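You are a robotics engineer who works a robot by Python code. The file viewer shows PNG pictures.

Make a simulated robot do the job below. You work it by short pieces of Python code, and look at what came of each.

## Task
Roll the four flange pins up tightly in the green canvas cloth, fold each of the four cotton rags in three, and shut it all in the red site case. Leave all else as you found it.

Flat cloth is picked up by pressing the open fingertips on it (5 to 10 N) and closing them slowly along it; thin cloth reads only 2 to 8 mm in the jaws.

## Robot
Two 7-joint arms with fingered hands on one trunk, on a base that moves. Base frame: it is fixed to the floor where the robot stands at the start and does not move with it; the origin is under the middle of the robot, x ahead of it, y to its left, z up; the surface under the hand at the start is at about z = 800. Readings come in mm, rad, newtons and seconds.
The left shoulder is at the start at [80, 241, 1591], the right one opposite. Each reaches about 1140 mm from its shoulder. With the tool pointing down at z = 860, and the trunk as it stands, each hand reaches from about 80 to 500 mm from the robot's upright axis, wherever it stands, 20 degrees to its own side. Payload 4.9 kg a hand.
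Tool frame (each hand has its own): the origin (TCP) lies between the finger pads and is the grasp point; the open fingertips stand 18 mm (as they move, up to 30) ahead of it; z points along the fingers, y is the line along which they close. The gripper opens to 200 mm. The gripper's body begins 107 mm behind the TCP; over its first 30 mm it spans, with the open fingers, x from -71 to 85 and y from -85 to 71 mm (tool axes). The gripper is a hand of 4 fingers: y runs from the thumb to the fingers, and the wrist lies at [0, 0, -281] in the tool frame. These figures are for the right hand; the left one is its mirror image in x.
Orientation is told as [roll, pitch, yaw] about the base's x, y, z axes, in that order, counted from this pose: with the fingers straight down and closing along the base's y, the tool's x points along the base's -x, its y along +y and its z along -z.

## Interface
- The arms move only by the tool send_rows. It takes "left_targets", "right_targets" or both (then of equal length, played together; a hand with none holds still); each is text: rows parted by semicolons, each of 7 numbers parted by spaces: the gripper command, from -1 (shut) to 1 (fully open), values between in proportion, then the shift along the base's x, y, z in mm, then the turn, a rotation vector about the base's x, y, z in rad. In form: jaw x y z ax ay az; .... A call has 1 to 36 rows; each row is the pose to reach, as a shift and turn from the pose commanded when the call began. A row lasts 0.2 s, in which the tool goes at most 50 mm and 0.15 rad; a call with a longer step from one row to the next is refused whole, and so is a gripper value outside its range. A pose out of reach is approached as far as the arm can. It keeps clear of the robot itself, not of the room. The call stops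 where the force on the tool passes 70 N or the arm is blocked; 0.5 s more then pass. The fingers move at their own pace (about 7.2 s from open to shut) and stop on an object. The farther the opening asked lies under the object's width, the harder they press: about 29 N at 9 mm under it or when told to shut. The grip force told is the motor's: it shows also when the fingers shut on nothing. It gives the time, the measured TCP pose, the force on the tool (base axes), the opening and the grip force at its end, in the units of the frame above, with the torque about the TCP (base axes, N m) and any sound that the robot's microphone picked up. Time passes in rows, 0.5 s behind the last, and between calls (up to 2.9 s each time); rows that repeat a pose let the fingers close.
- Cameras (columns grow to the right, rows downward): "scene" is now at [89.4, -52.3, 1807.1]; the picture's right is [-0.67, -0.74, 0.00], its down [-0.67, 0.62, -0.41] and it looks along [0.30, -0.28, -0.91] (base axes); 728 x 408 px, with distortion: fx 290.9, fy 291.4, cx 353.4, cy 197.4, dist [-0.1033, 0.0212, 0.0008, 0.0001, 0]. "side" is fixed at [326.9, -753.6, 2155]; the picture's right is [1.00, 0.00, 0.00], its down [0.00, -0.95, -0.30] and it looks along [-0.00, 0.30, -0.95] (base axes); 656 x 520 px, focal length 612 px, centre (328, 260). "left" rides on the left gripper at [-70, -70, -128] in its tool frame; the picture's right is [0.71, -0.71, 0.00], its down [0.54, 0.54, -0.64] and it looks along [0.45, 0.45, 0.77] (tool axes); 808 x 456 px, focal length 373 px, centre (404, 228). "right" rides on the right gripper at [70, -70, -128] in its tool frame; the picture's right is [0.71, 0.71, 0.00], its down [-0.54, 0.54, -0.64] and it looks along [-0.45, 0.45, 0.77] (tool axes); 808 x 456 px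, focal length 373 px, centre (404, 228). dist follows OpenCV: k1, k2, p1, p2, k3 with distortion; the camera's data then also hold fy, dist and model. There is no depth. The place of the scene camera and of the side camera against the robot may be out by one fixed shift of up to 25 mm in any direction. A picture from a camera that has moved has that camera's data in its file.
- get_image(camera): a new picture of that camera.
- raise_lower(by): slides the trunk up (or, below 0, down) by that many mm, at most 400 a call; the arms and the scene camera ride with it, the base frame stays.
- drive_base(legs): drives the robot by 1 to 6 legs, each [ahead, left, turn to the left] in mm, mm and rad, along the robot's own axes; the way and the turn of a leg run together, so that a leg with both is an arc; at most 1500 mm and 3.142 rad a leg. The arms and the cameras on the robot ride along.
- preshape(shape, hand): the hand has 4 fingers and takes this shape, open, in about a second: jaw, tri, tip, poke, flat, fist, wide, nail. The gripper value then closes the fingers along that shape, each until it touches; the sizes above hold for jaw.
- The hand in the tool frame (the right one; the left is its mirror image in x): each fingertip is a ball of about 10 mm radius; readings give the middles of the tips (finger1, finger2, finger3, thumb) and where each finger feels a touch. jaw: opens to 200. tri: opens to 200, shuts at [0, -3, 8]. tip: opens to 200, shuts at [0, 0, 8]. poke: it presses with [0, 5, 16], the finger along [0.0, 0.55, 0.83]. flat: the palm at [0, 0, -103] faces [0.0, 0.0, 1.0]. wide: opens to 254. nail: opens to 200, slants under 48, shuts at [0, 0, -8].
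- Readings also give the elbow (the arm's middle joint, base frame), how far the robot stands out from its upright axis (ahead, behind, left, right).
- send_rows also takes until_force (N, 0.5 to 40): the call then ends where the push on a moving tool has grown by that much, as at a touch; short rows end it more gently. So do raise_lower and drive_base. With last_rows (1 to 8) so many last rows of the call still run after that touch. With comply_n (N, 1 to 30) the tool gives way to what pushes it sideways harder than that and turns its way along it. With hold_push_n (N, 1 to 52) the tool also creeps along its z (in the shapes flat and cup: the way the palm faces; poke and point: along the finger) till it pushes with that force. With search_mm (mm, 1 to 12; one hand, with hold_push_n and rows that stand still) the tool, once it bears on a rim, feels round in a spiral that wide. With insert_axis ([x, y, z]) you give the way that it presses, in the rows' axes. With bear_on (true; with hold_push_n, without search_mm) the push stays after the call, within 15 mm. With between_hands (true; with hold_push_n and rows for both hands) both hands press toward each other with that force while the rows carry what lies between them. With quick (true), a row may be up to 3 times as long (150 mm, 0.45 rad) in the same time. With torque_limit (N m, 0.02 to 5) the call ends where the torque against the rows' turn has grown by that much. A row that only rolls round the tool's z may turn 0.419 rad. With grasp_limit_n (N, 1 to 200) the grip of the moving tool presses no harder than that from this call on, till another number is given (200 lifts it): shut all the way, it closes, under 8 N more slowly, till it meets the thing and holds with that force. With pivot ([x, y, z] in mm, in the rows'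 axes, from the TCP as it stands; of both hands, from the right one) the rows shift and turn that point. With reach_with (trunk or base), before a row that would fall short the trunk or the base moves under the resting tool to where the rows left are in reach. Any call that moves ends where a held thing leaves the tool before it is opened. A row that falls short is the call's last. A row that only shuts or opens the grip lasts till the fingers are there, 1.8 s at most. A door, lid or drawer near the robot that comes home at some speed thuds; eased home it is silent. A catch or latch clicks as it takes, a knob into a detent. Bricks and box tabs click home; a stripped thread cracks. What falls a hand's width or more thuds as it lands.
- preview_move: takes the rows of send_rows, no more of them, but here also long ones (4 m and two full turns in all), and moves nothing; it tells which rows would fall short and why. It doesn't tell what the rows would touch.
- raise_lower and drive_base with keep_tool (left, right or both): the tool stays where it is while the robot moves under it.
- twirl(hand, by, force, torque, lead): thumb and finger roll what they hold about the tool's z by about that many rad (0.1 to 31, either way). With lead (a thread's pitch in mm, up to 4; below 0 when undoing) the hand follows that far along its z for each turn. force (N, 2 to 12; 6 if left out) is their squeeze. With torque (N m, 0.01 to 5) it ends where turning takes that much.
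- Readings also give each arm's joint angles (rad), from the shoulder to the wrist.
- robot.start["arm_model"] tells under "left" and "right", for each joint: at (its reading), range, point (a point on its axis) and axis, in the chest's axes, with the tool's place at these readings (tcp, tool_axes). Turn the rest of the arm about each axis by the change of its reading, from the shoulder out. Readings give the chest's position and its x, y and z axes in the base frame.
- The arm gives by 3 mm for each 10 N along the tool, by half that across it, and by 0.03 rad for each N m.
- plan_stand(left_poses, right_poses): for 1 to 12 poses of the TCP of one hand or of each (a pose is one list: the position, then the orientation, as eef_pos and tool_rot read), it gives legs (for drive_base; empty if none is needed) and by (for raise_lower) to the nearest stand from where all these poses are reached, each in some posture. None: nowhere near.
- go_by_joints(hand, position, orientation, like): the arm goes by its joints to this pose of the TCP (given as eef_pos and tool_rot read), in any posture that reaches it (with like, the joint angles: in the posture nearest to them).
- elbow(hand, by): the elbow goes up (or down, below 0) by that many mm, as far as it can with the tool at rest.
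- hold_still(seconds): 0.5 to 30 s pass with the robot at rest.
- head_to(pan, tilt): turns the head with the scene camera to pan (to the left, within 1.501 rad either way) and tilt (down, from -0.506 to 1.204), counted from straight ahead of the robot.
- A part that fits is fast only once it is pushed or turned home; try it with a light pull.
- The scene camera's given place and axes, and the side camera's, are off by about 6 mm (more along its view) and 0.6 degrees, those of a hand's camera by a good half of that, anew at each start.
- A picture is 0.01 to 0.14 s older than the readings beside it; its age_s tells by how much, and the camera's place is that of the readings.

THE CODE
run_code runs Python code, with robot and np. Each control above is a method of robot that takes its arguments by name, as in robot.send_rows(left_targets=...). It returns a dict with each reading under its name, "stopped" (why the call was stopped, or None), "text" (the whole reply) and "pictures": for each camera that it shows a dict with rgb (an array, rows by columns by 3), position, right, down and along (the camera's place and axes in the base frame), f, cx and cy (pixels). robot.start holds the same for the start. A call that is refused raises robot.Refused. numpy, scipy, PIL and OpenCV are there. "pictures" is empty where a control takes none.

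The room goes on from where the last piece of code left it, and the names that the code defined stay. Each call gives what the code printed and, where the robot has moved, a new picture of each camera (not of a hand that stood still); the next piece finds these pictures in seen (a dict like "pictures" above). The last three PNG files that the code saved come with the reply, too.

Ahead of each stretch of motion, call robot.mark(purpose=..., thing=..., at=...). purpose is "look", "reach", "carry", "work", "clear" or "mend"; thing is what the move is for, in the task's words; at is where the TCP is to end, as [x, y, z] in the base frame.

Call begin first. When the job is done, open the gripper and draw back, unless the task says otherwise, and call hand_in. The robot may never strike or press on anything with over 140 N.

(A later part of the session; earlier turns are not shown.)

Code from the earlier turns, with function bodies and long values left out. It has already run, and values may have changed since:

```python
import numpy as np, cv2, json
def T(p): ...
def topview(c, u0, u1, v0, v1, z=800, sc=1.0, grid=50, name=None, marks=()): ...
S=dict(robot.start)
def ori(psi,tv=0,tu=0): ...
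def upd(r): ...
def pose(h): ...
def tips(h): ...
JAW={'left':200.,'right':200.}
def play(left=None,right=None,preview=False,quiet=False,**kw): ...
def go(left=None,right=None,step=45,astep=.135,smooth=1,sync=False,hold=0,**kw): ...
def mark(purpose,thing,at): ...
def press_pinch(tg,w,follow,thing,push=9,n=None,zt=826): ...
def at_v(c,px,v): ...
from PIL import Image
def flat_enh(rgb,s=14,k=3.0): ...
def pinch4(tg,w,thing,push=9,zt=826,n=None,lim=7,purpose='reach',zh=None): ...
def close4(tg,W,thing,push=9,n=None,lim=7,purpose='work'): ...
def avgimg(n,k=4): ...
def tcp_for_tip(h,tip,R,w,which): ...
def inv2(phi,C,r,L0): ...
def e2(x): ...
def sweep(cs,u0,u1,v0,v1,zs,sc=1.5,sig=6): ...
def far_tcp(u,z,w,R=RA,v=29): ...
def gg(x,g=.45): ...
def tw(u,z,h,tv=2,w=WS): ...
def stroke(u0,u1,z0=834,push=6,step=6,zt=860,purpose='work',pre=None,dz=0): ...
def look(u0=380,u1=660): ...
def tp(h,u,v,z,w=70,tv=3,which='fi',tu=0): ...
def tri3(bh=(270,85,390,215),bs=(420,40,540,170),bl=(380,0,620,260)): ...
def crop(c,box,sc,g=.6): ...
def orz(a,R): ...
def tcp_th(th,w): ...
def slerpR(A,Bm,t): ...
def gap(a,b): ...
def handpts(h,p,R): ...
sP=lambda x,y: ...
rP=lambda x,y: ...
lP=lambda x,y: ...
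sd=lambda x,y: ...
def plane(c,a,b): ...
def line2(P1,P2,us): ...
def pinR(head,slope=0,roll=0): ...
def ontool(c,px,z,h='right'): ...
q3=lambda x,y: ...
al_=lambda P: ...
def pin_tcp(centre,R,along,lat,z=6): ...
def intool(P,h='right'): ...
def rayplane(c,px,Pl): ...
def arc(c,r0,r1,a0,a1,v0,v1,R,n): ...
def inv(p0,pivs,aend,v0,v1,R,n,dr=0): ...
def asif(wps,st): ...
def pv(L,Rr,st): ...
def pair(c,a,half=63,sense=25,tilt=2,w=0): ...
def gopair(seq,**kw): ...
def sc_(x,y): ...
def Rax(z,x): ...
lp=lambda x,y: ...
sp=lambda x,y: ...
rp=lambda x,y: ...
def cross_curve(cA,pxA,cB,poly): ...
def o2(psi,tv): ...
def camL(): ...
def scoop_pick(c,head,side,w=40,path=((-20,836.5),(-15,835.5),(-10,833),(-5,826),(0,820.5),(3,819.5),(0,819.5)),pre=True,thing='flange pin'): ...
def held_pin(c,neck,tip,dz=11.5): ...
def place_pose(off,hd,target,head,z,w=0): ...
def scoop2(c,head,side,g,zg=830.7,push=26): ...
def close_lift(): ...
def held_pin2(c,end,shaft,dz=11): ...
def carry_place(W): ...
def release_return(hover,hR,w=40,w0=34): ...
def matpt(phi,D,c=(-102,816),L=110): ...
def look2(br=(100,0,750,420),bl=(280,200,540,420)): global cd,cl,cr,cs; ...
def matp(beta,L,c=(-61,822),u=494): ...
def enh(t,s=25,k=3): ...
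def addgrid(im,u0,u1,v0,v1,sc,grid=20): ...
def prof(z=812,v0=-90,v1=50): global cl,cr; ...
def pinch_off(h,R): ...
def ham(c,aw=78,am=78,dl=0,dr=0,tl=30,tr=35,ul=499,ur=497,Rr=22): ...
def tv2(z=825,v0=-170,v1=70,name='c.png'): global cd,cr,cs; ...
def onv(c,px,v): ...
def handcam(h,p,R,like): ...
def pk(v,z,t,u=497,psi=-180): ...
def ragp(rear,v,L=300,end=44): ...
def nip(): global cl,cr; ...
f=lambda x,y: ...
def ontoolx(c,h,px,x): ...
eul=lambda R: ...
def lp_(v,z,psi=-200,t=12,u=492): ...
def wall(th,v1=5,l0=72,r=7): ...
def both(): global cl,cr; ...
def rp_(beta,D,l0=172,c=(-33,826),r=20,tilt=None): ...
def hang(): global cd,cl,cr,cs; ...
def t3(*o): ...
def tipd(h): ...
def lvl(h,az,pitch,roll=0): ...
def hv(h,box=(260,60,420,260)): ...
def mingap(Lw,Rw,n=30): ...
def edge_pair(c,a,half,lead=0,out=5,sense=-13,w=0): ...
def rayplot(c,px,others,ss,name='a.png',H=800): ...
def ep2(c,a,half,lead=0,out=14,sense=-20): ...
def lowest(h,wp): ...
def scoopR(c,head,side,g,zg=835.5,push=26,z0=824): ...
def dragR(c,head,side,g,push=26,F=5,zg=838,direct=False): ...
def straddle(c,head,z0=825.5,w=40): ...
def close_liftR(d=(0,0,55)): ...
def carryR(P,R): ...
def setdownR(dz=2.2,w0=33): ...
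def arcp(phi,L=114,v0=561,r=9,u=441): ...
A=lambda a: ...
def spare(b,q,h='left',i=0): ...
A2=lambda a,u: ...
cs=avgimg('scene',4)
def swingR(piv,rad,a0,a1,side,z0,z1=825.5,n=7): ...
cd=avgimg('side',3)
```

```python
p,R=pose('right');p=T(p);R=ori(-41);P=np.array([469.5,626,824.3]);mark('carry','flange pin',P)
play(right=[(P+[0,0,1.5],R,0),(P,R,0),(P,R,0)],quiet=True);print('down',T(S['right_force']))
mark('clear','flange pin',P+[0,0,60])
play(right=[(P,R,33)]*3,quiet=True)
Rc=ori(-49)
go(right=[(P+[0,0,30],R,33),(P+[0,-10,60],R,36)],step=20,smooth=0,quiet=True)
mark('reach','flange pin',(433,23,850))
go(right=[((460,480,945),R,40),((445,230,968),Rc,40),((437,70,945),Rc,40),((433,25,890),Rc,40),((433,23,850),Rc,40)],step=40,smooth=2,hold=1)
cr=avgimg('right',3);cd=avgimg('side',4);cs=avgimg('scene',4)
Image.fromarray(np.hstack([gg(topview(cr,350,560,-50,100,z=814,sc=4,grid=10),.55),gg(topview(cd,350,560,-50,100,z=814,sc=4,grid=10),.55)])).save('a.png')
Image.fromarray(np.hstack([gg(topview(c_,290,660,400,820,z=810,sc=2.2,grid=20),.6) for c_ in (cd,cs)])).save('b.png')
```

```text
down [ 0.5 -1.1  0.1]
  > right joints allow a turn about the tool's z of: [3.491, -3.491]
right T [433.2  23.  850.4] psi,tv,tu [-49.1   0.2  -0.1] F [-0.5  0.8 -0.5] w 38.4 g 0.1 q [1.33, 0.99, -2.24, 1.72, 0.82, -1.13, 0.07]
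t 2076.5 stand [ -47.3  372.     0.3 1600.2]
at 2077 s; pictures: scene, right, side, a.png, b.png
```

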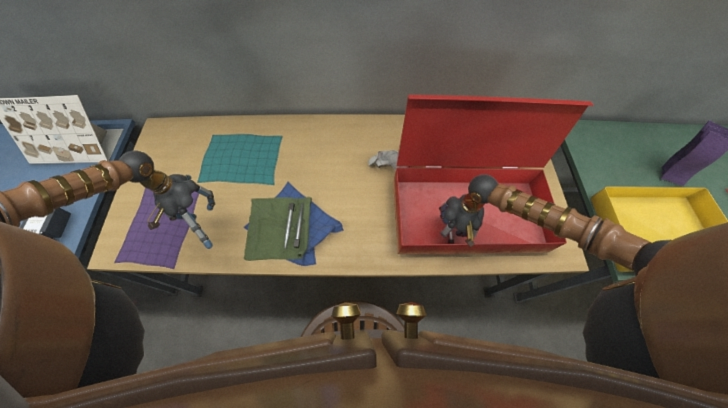

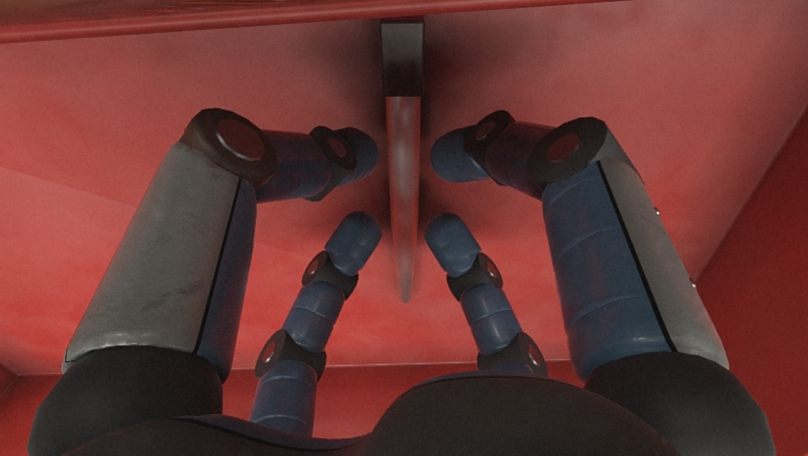

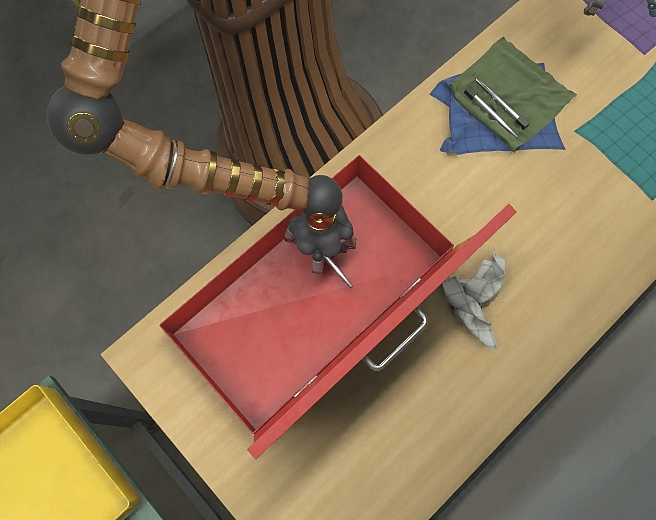

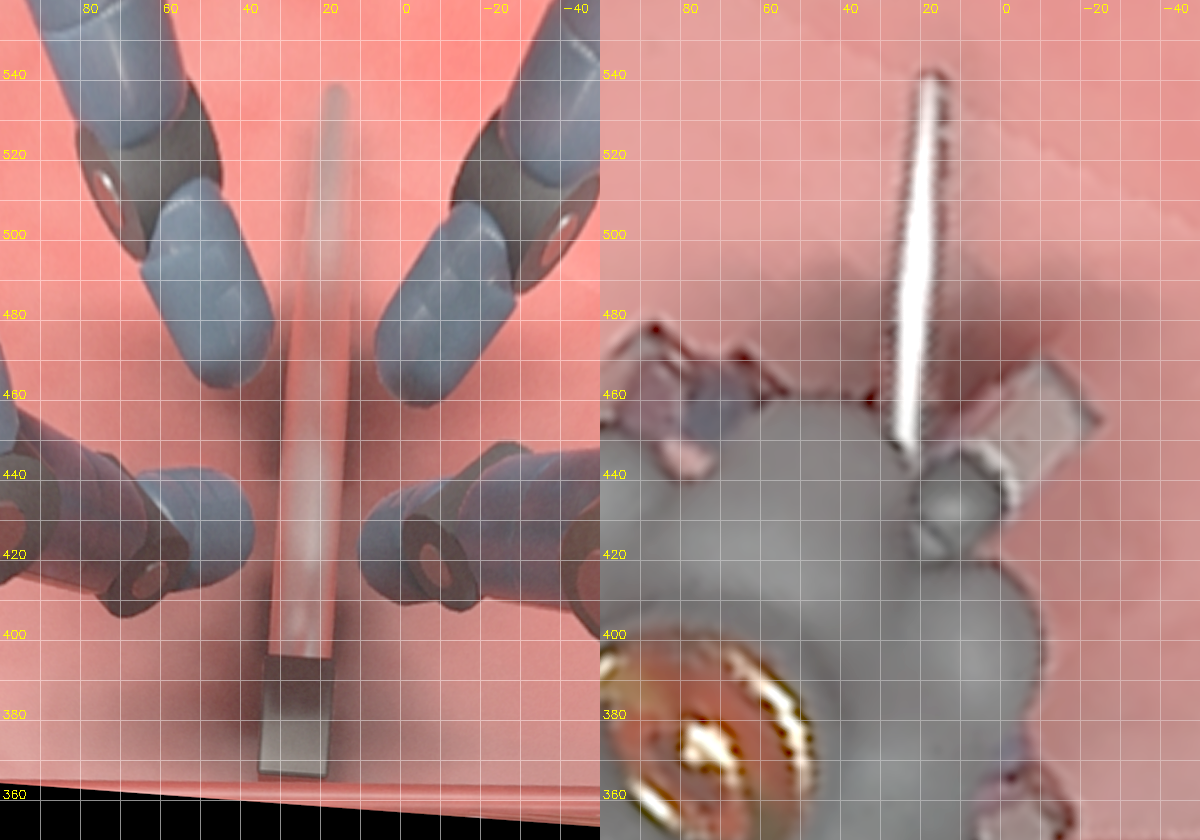

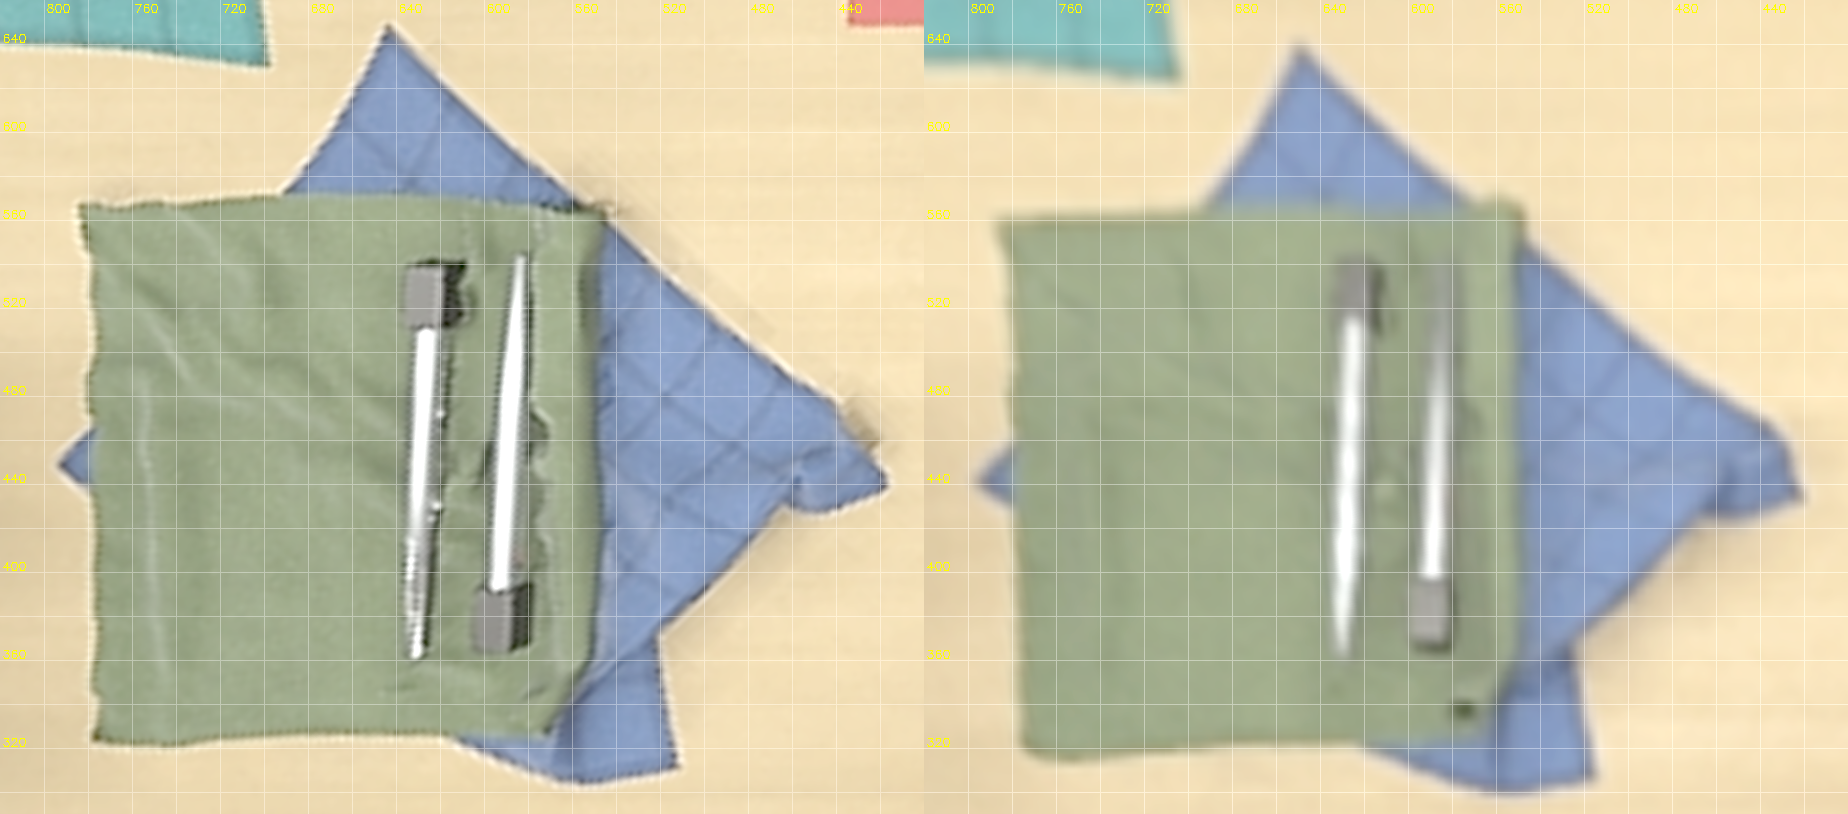

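```python
straddle((433,22.6),-3.5,z0=825.0)
c=close_liftR((10,5,55))
```

```text
[432.6  23.4 824.5] [-0.3 -0.4  0.5]
closed [433.   22.7 824.6]
  > left_mean force: [-0.63, 0.71, -1.41]
  > right_mean force: [-0.11, 1.28, -3.51]
  > right_touch: [[11.7, -1.2, 11.1], [-2.0, 12.5, 8.6], [-11.6, 2.0, 12.2], [3.6, -13.0, 7.9]]
  > right joints allow a turn about the tool's z of: [3.491, -3.491]
right T [443.3  27.2 878.1] psi,tv,tu [-48.3  -0.2  -0.1] F [-0.9  0.9 -3.5] w 22.1 g 20.3 q [1.33, 1.02, -2.2, 1.78, 0.83, -1.17, 0.07]
t 2083.0 stand [ -47.3  372.     0.3 1600.2]
[[435.2  42.1 873.2]
 [454.1  40.1 872. ]
 [448.7  13.7 872.6]
 [430.7  15.7 871.9]]
at 2083 s; pictures: scene, right, side, a.png
```

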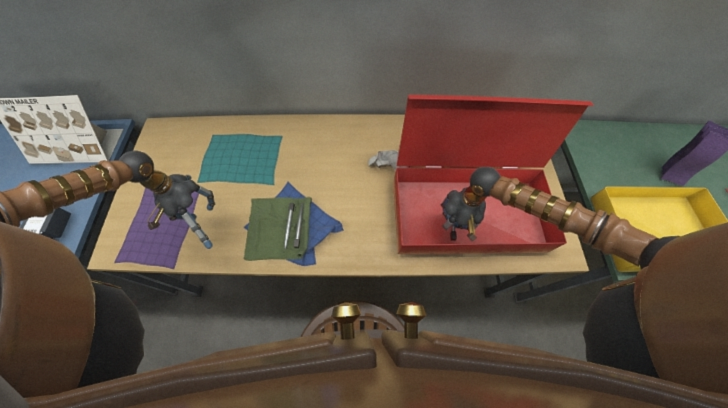

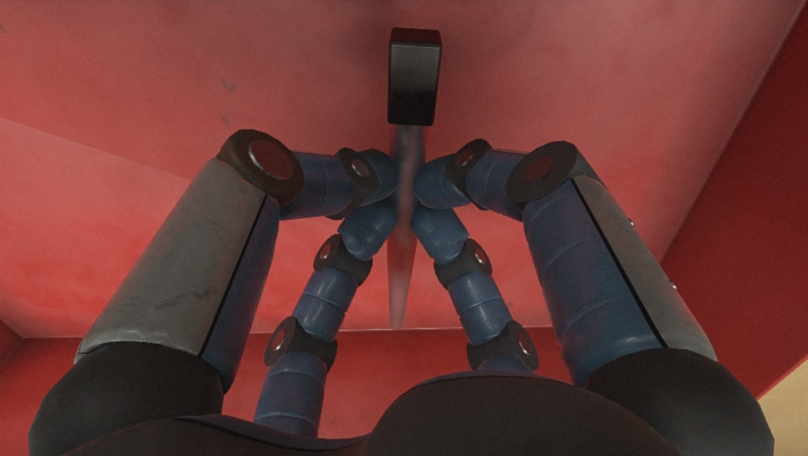

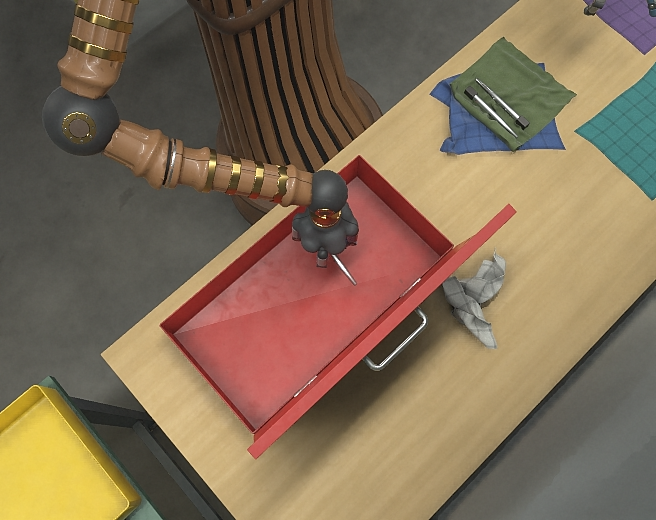

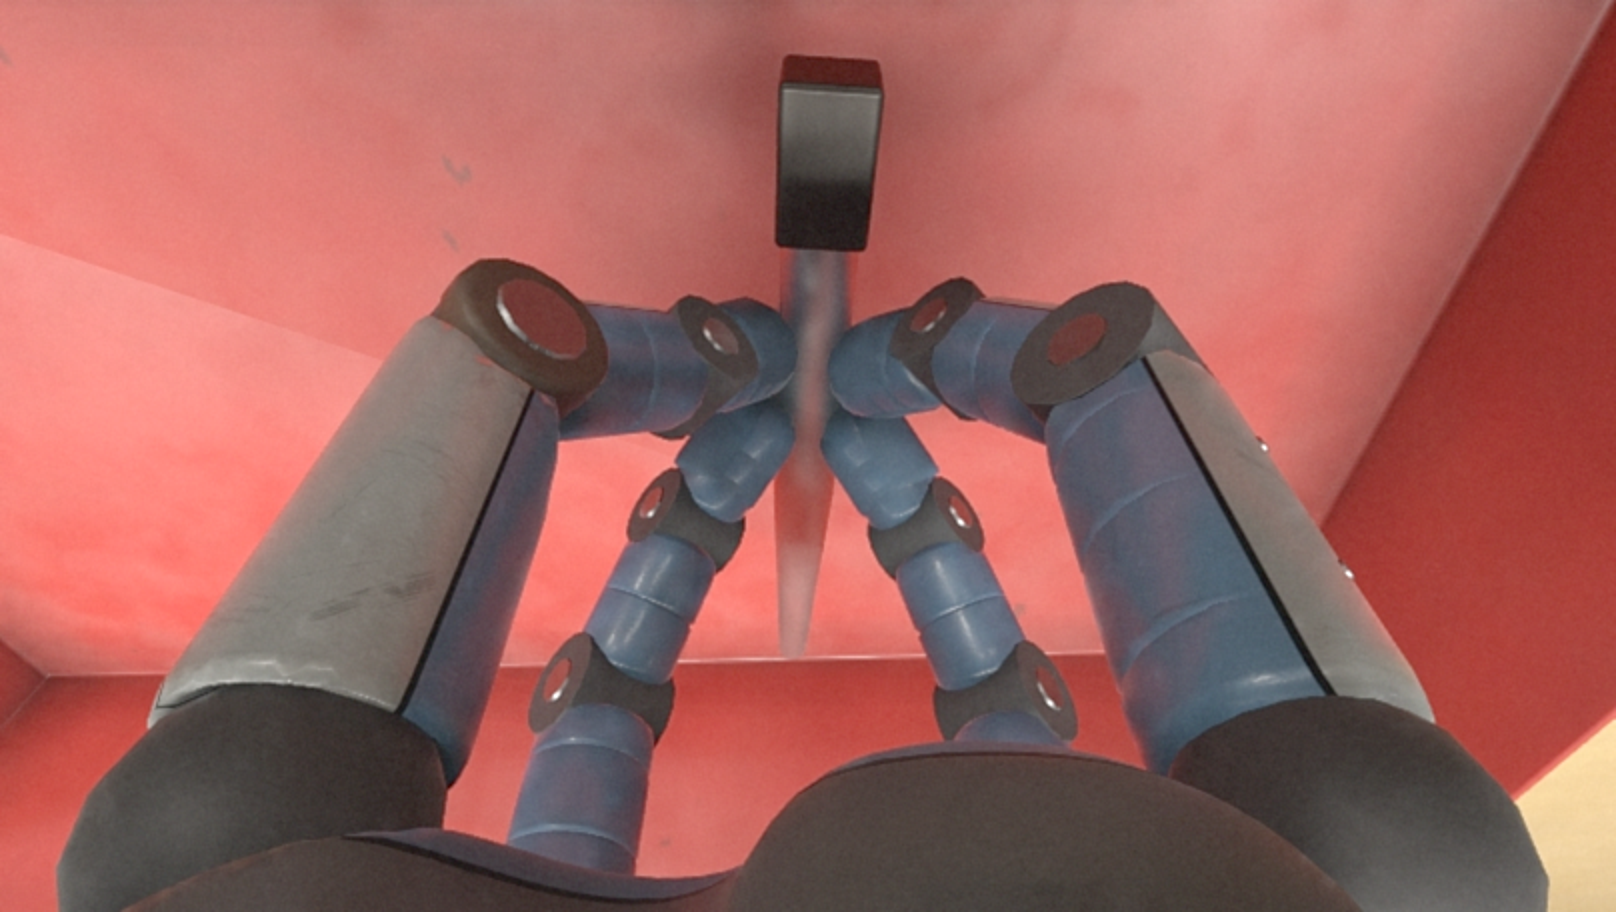

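```python
c=carryR((432.5,665,826),ori(-45))
```

```text
> right_touch: [[12.8, -1.7, 11.1], [-1.9, 12.0, 9.2], [-11.9, 1.2, 11.3], [4.1, -11.9, 8.1]]
  > right joints allow a turn about the tool's z of: [2.618, -3.665]
right T [431.8 664.5 825.5] psi,tv,tu [-44.8   0.1   0.1] F [-0.8 -0.2 -2.8] w 21.4 g 20.1 q [-0.44, 0.79, -1.36, 0.81, 0.85, -1.18, 0.53]
t 2091.6 stand [ -47.3  372.     0.3 1600.6]
at 2092 s; pictures: scene, right, side, a.png
```

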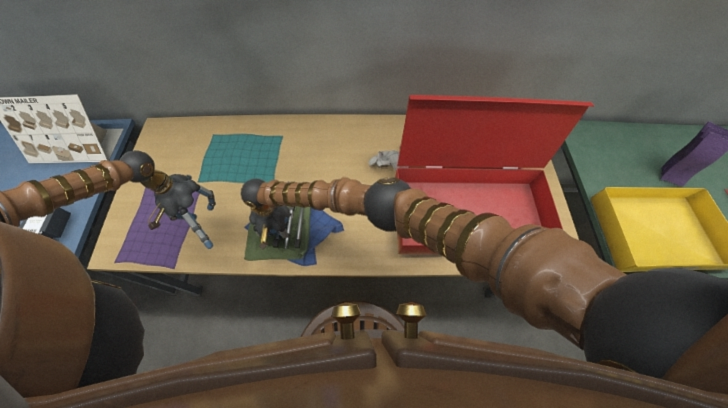

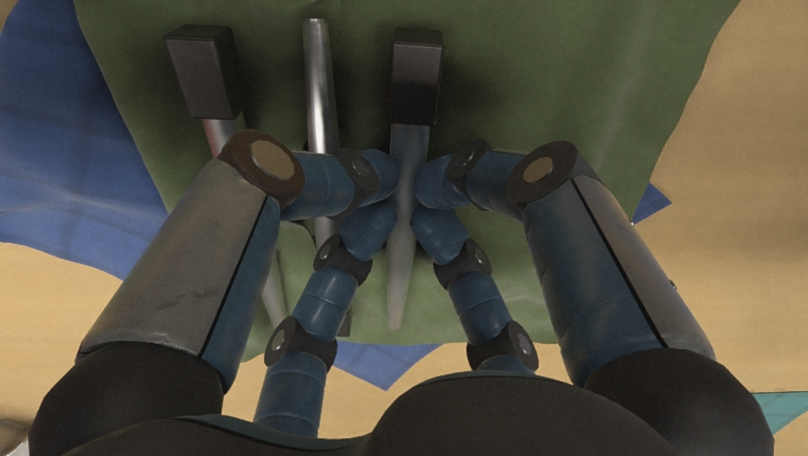

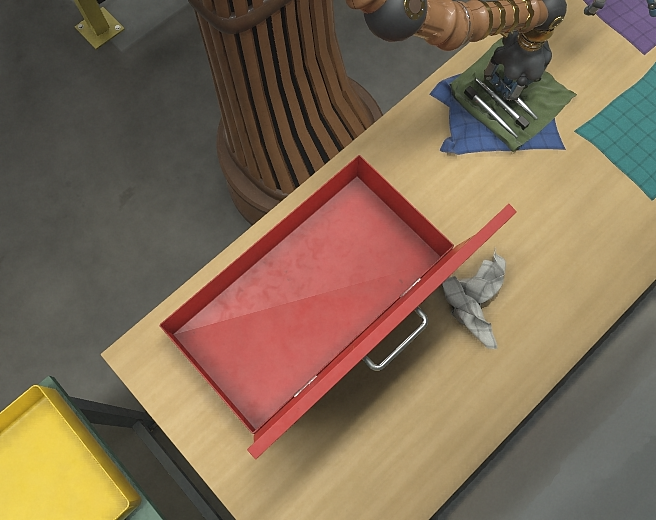

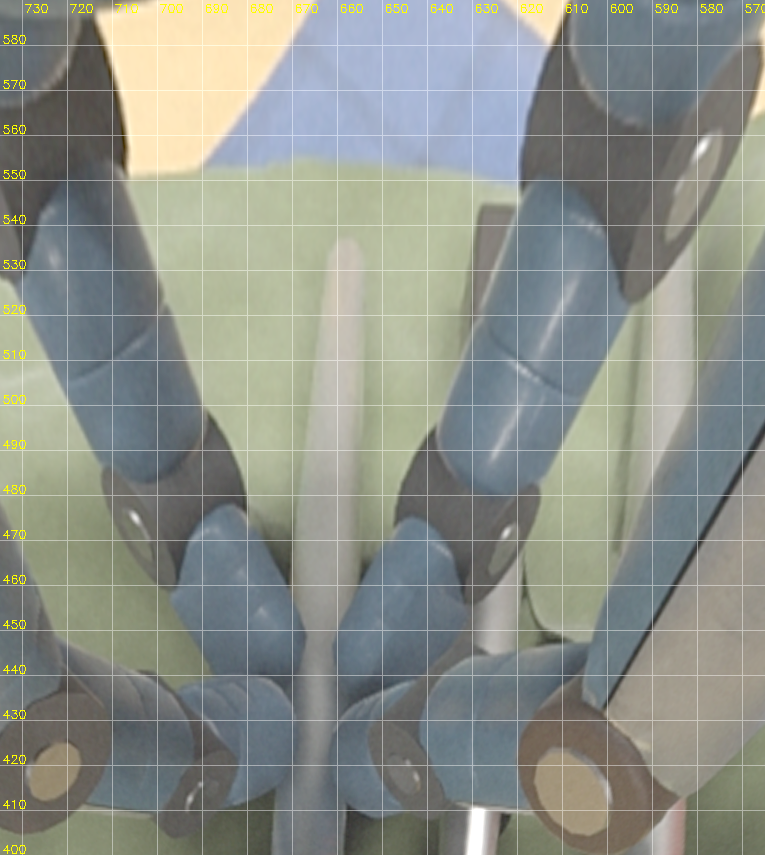

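```python
p,R=setdownR(dz=1.7)
go(right=[(p+[0,0,30],R,33),(p+[3,-30,75],R,40)],step=22,smooth=0,quiet=True)
mark('reach','cotton rag',(449,470,900))
go(right=[((445,540,925),ori(-25),70),((449,470,925),ori(0),100)],step=35,quiet=True)
upd(robot.preshape(shape='tip',hand='right'));JAW['right']=200
cr=avgimg('right',3);cd=avgimg('side',4);cs=avgimg('scene',4)
Image.fromarray(np.hstack([gg(topview(c_,290,660,400,820,z=808,sc=2.2,grid=20),.6) for c_ in (cd,cs)])).save('b.png')
Image.fromarray(gg(topview(cr,360,560,380,600,z=804,sc=4,grid=10),.6)).save('a.png')
print(S['left_fingertips'],S['right_fingertips'])
```

```text
down [-1.1  0.5 -1.9]
[[-143.4, -0.7, -11.0], [0.3, 31.0, 9.1], [145.8, -0.4, -12.5], [-1.0, -30.4, 8.3]] [[142.2, 0.3, -9.1], [-0.1, 108.7, 9.2], [-141.5, 0.2, -10.2], [0.6, -107.4, 8.8]]
at 2099 s; pictures: scene, right, side, b.png, a.png
```

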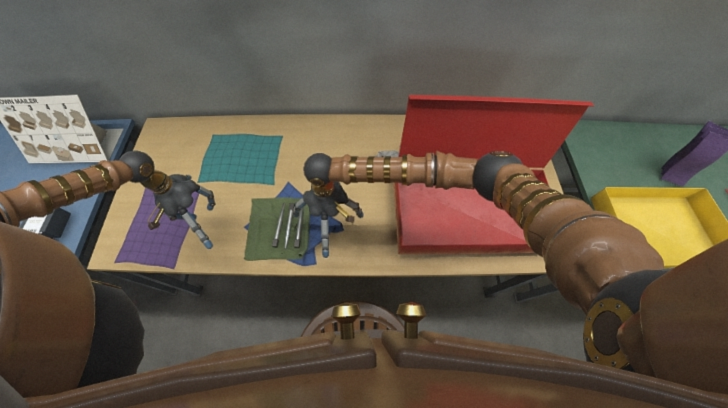

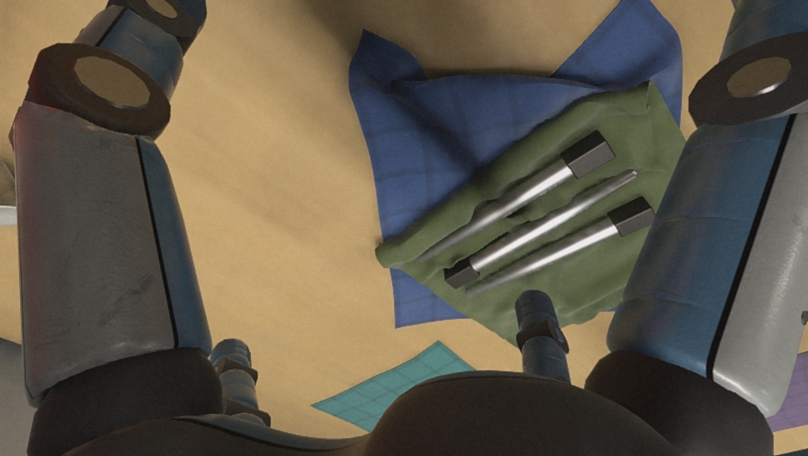

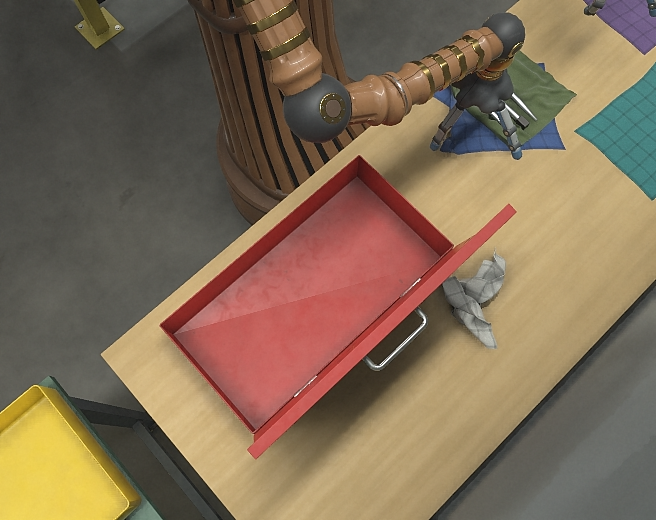

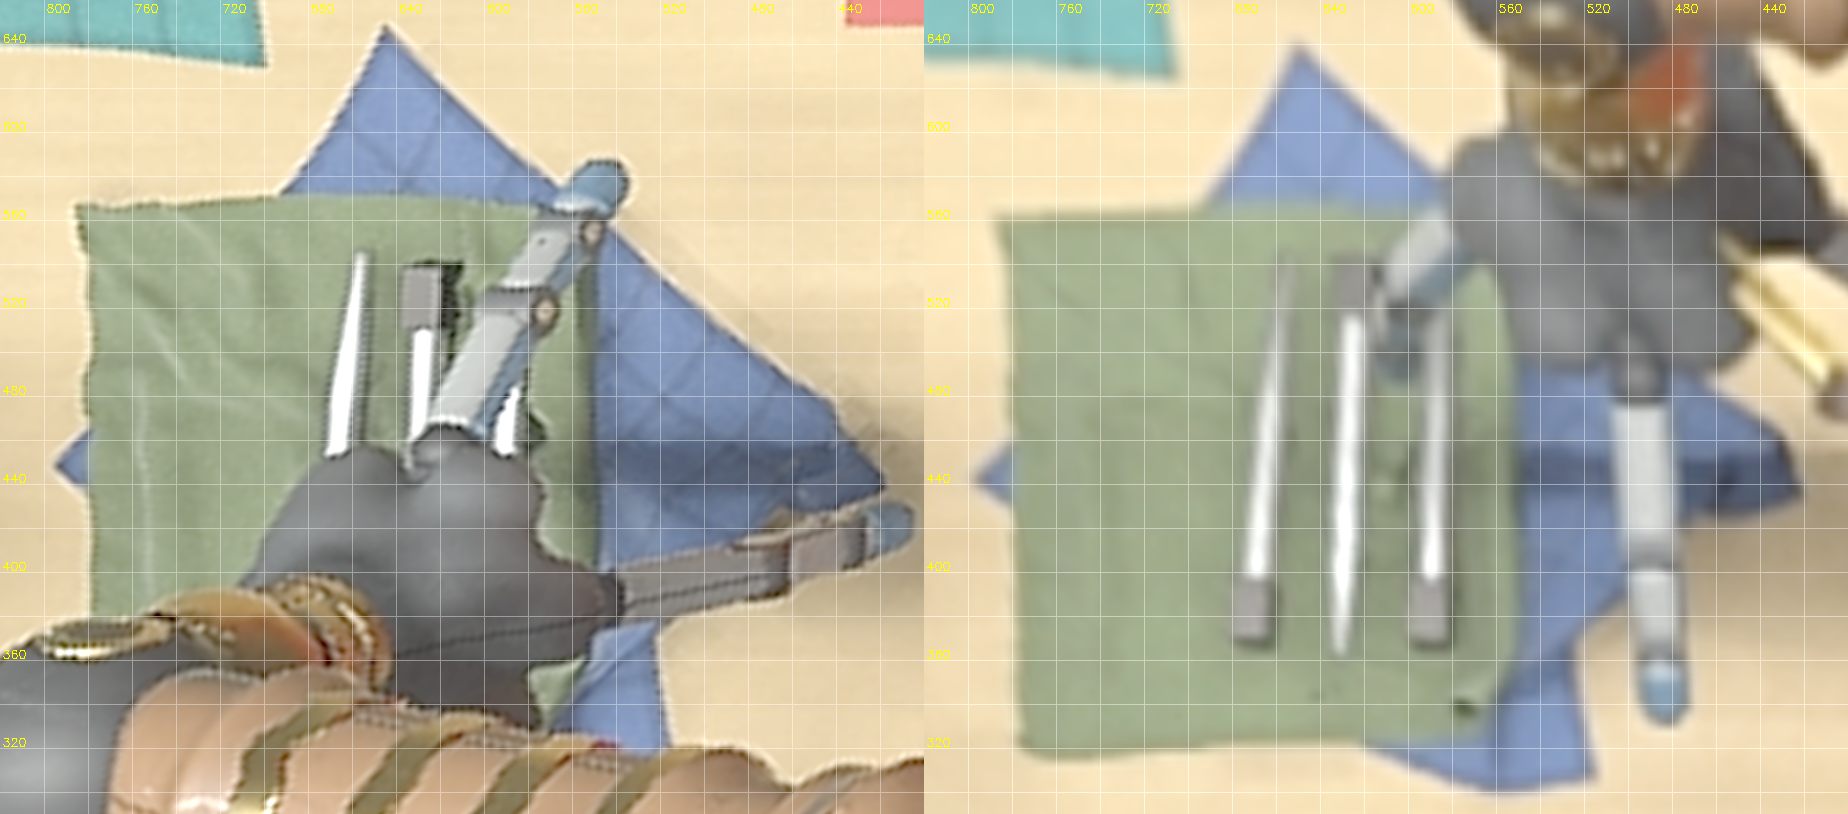

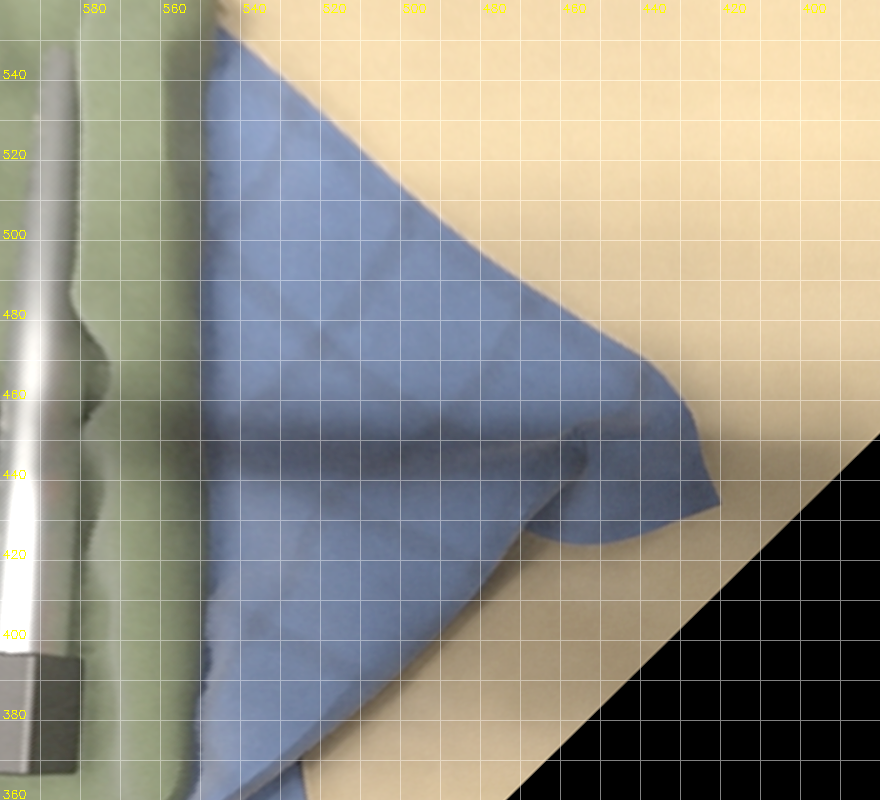

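```python
mark('reach','cotton rag',(450,472,850))
RL0=ori(-180);RR0=ori(0)
go(left=[((447,800,925),ori(-170),44),((449,756,885),RL0,44),((449,756,852),RL0,44)],right=[((450,472,885),RR0,44),((450,472,852),RR0,44)],step=9,astep=.05,hold=2)
cr=avgimg('right',3);cl=camL()
Image.fromarray(np.hstack([gg(topview(cl,390,510,690,830,z=803,sc=6,grid=10,marks=[(449,788),(449,724)]),.6),gg(topview(cr,390,510,410,550,z=803,sc=6,grid=10,marks=[(450,440),(450,504)]),.6)])).save('a.png')
print(tips('left'),tips('right'))
```

```text
> left_mean force: [-0.07, 0.82, -0.26]
  > right_mean force: [-0.26, 0.23, 0.56]
  > left joints allow a turn about the tool's z of: [2.443, -4.538]
  > right joints allow a turn about the tool's z of: [3.665, -3.142]
left T [448.8 755.8 851.8] psi,tv,tu [-180.    -0.3   -0.2] F [-0.7  0.5 -0.1] w 43.0 g 0.0 q [1.19, 1.15, -2.32, 1.67, 0.96, -0.94, -0.73]
right T [449.9 471.9 852.2] psi,tv,tu [-0.  -0.2 -0.2] F [-0.4 -0.   0.8] w 42.8 g 0.1 q [0.24, 0.81, -1.84, 1.41, 0.81, -1.27, -0.17]
t 2104.7 stand [ -47.3  372.     0.3 1600.9]
[[305.4 756.5 862.1]
 [449.6 723.4 842.6]
 [594.6 756.3 865. ]
 [448.6 787.2 843.9]] [[305.2 471.2 865.5]
 [450.3 503.1 844.1]
 [595.8 471.9 865.2]
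 [449.7 440.7 844.6]]
at 2105 s; pictures: scene, right, left, side, a.png
```

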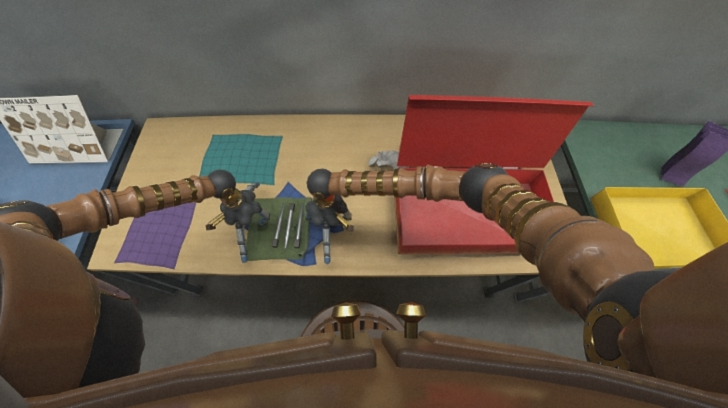

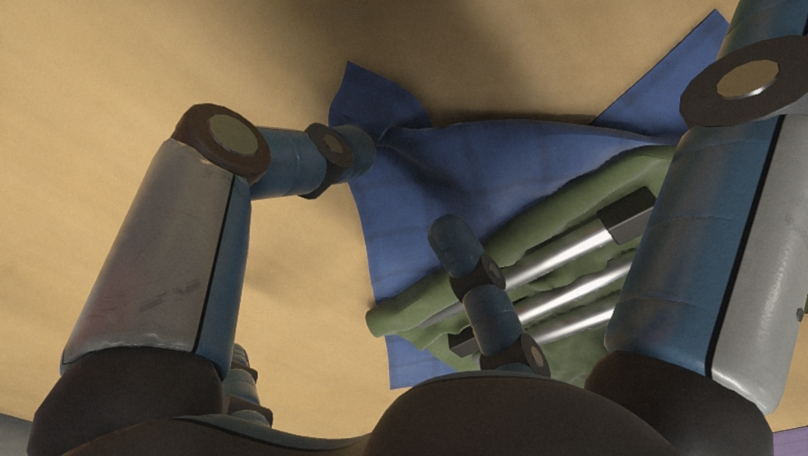

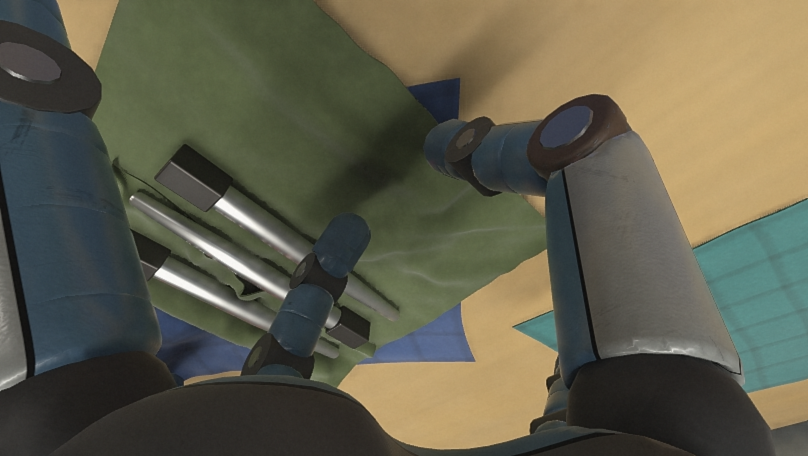

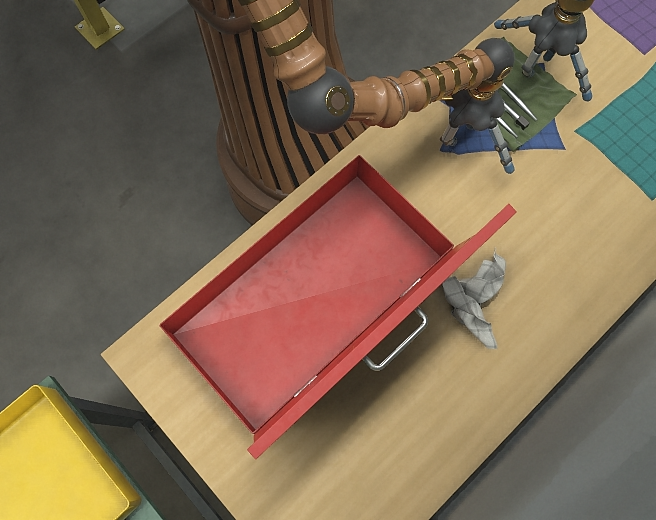

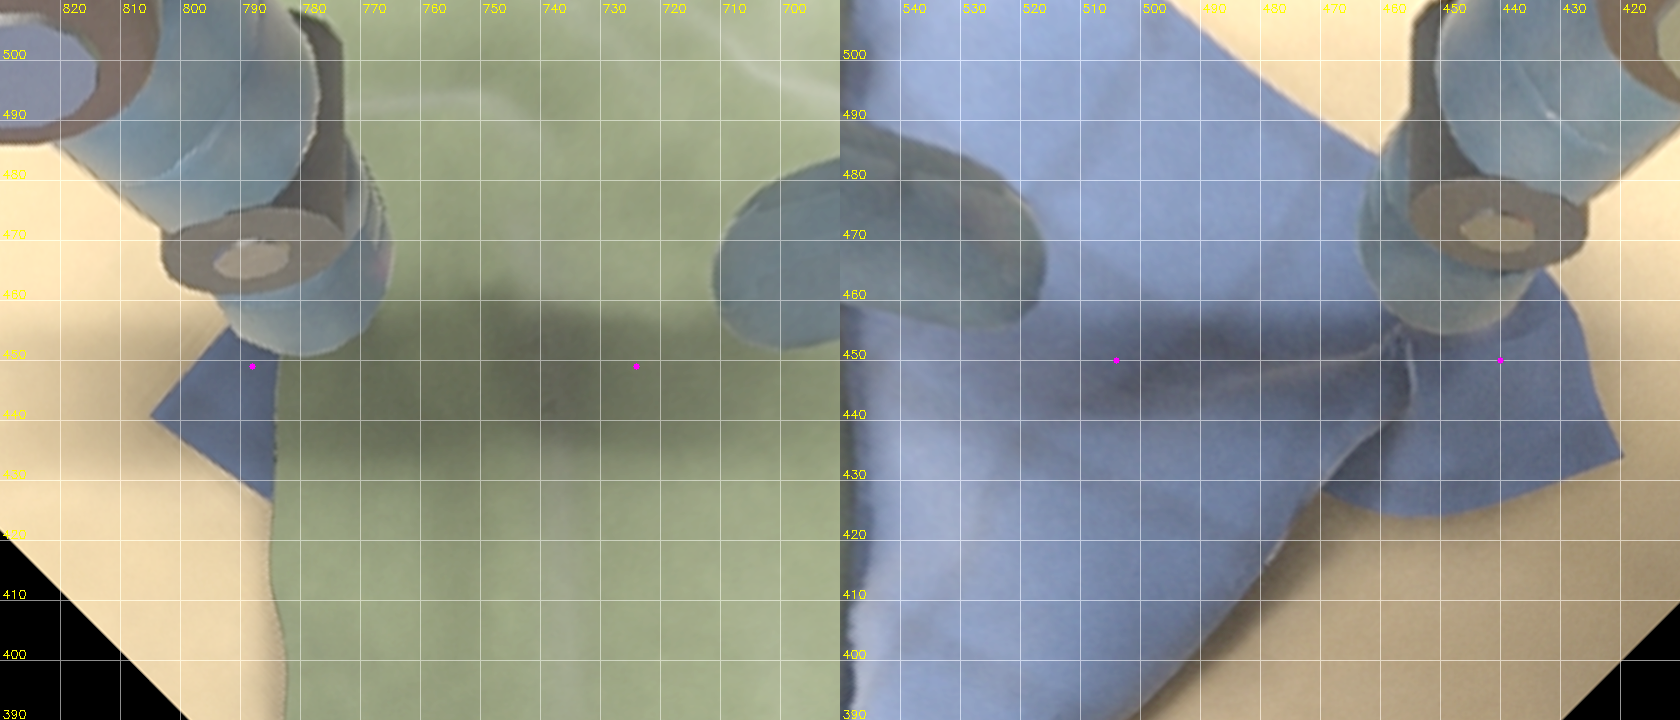

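```python
r=press_pinch({'right':((448,470),RR0,(0,1)),'left':((445,757),RL0,(0,-1))},44,17,'cotton rag and canvas cloth',push=11,zt=826)
pl=T(pose('left')[0]);pr=T(pose('right')[0]);print(pl,pr,tipd('left'),tipd('right'))
mark('work','green canvas cloth',pl+[0,-8,22])
go(left=[(pl+[0,-2,10],RL0,0),(pl+[0,-8,24],RL0,0)],right=[(pr+[0,2,10],RR0,0),(pr+[0,8,24],RR0,0)],step=6,hold=2,grasp_limit_n=18)
print(tipd('left'),tipd('right'))
cr=avgimg('right',3);cl=camL()
Image.fromarray(np.hstack([gg(crop(cl,(260,60,560,300),3),.6),gg(crop(cr,(250,60,550,300),3),.6)])).save('a.png') if False else None
a=Image.fromarray(gg(cl['rgb'][40:320,240:560],.6)).resize((960,840),Image.BICUBIC);b=Image.fromarray(gg(cr['rgb'][40:320,250:570],.6)).resize((960,840),Image.BICUBIC)
Image.fromarray(np.hstack([np.array(a),np.array(b)])).save('a.png')
```

```text
{'right': (np.float64(819.0), np.float64(10.0)), 'left': (np.float64(819.0), np.float64(11.3))}
  > left_mean force: [2.84, 4.23, 10.76]
  > left_touch: [-, -, -, [-3.0, -17.1, 14.3]]
  > right_mean force: [-1.91, -2.61, 10.63]
  > right_touch: [[115.9, -0.1, 14.8], -, -, -]
  > left joints allow a turn about the tool's z of: [2.443, -4.538]
  > right joints allow a turn about the tool's z of: [3.665, -2.967]
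left T [445.8 742.3 815.2] psi,tv,tu [-180.    -0.4    0.4] F [-0.7  5.1 11.2] w 31.7 g 7.0 q [1.16, 1.08, -2.34, 1.59, 0.91, -0.92, -0.71]
right T [448.5 486.2 814.8] psi,tv,tu [-0.  -0.1 -0.1] F [ 0.6 -3.4 11. ] w 33.6 g 6.9 q [0.16, 0.76, -1.8, 1.27, 0.8, -1.2, -0.2]
t 2110.7 stand [ -47.3  372.     0.3 1601. ]
right [[116.0, 0.3, 5.4], [0.2, 18.3, 2.7], [-115.8, -0.3, 5.4], [0.3, -17.9, 3.2]]
left [[-126.7, 0.1, 1.8], [-0.1, 16.4, 2.9], [116.1, -0.2, 6.8], [0.2, -18.3, 3.8]]
[445.8 742.3 815.2] [448.5 486.2 814.8] 34.7 36.2
  > left_mean force: [0.83, 1.05, -0.36]
  > right_mean force: [0.04, 0.75, 0.86]
  > left joints allow a turn about the tool's z of: [2.443, -4.538]
  > right joints allow a turn about the tool's z of: [3.665, -3.142]
left T [445.4 732.7 835.4] psi,tv,tu [-180.     0.1   -0.3] F [-0.2  1.3 -0.4] w 16.6 g 18.0 q [1.17, 1.11, -2.32, 1.65, 0.92, -0.96, -0.7]
right T [447.5 495.3 834.9] psi,tv,tu [-0.   0.1  0. ] F [-0.9  0.3  0.1] w 17.0 g 17.8 q [0.16, 0.78, -1.78, 1.32, 0.81, -1.24, -0.18]
t 2112.9 stand [ -47.3  372.     0.3 1600.8]
19.0 19.7
at 2116 s; pictures: scene, right, left, side, a.png
```

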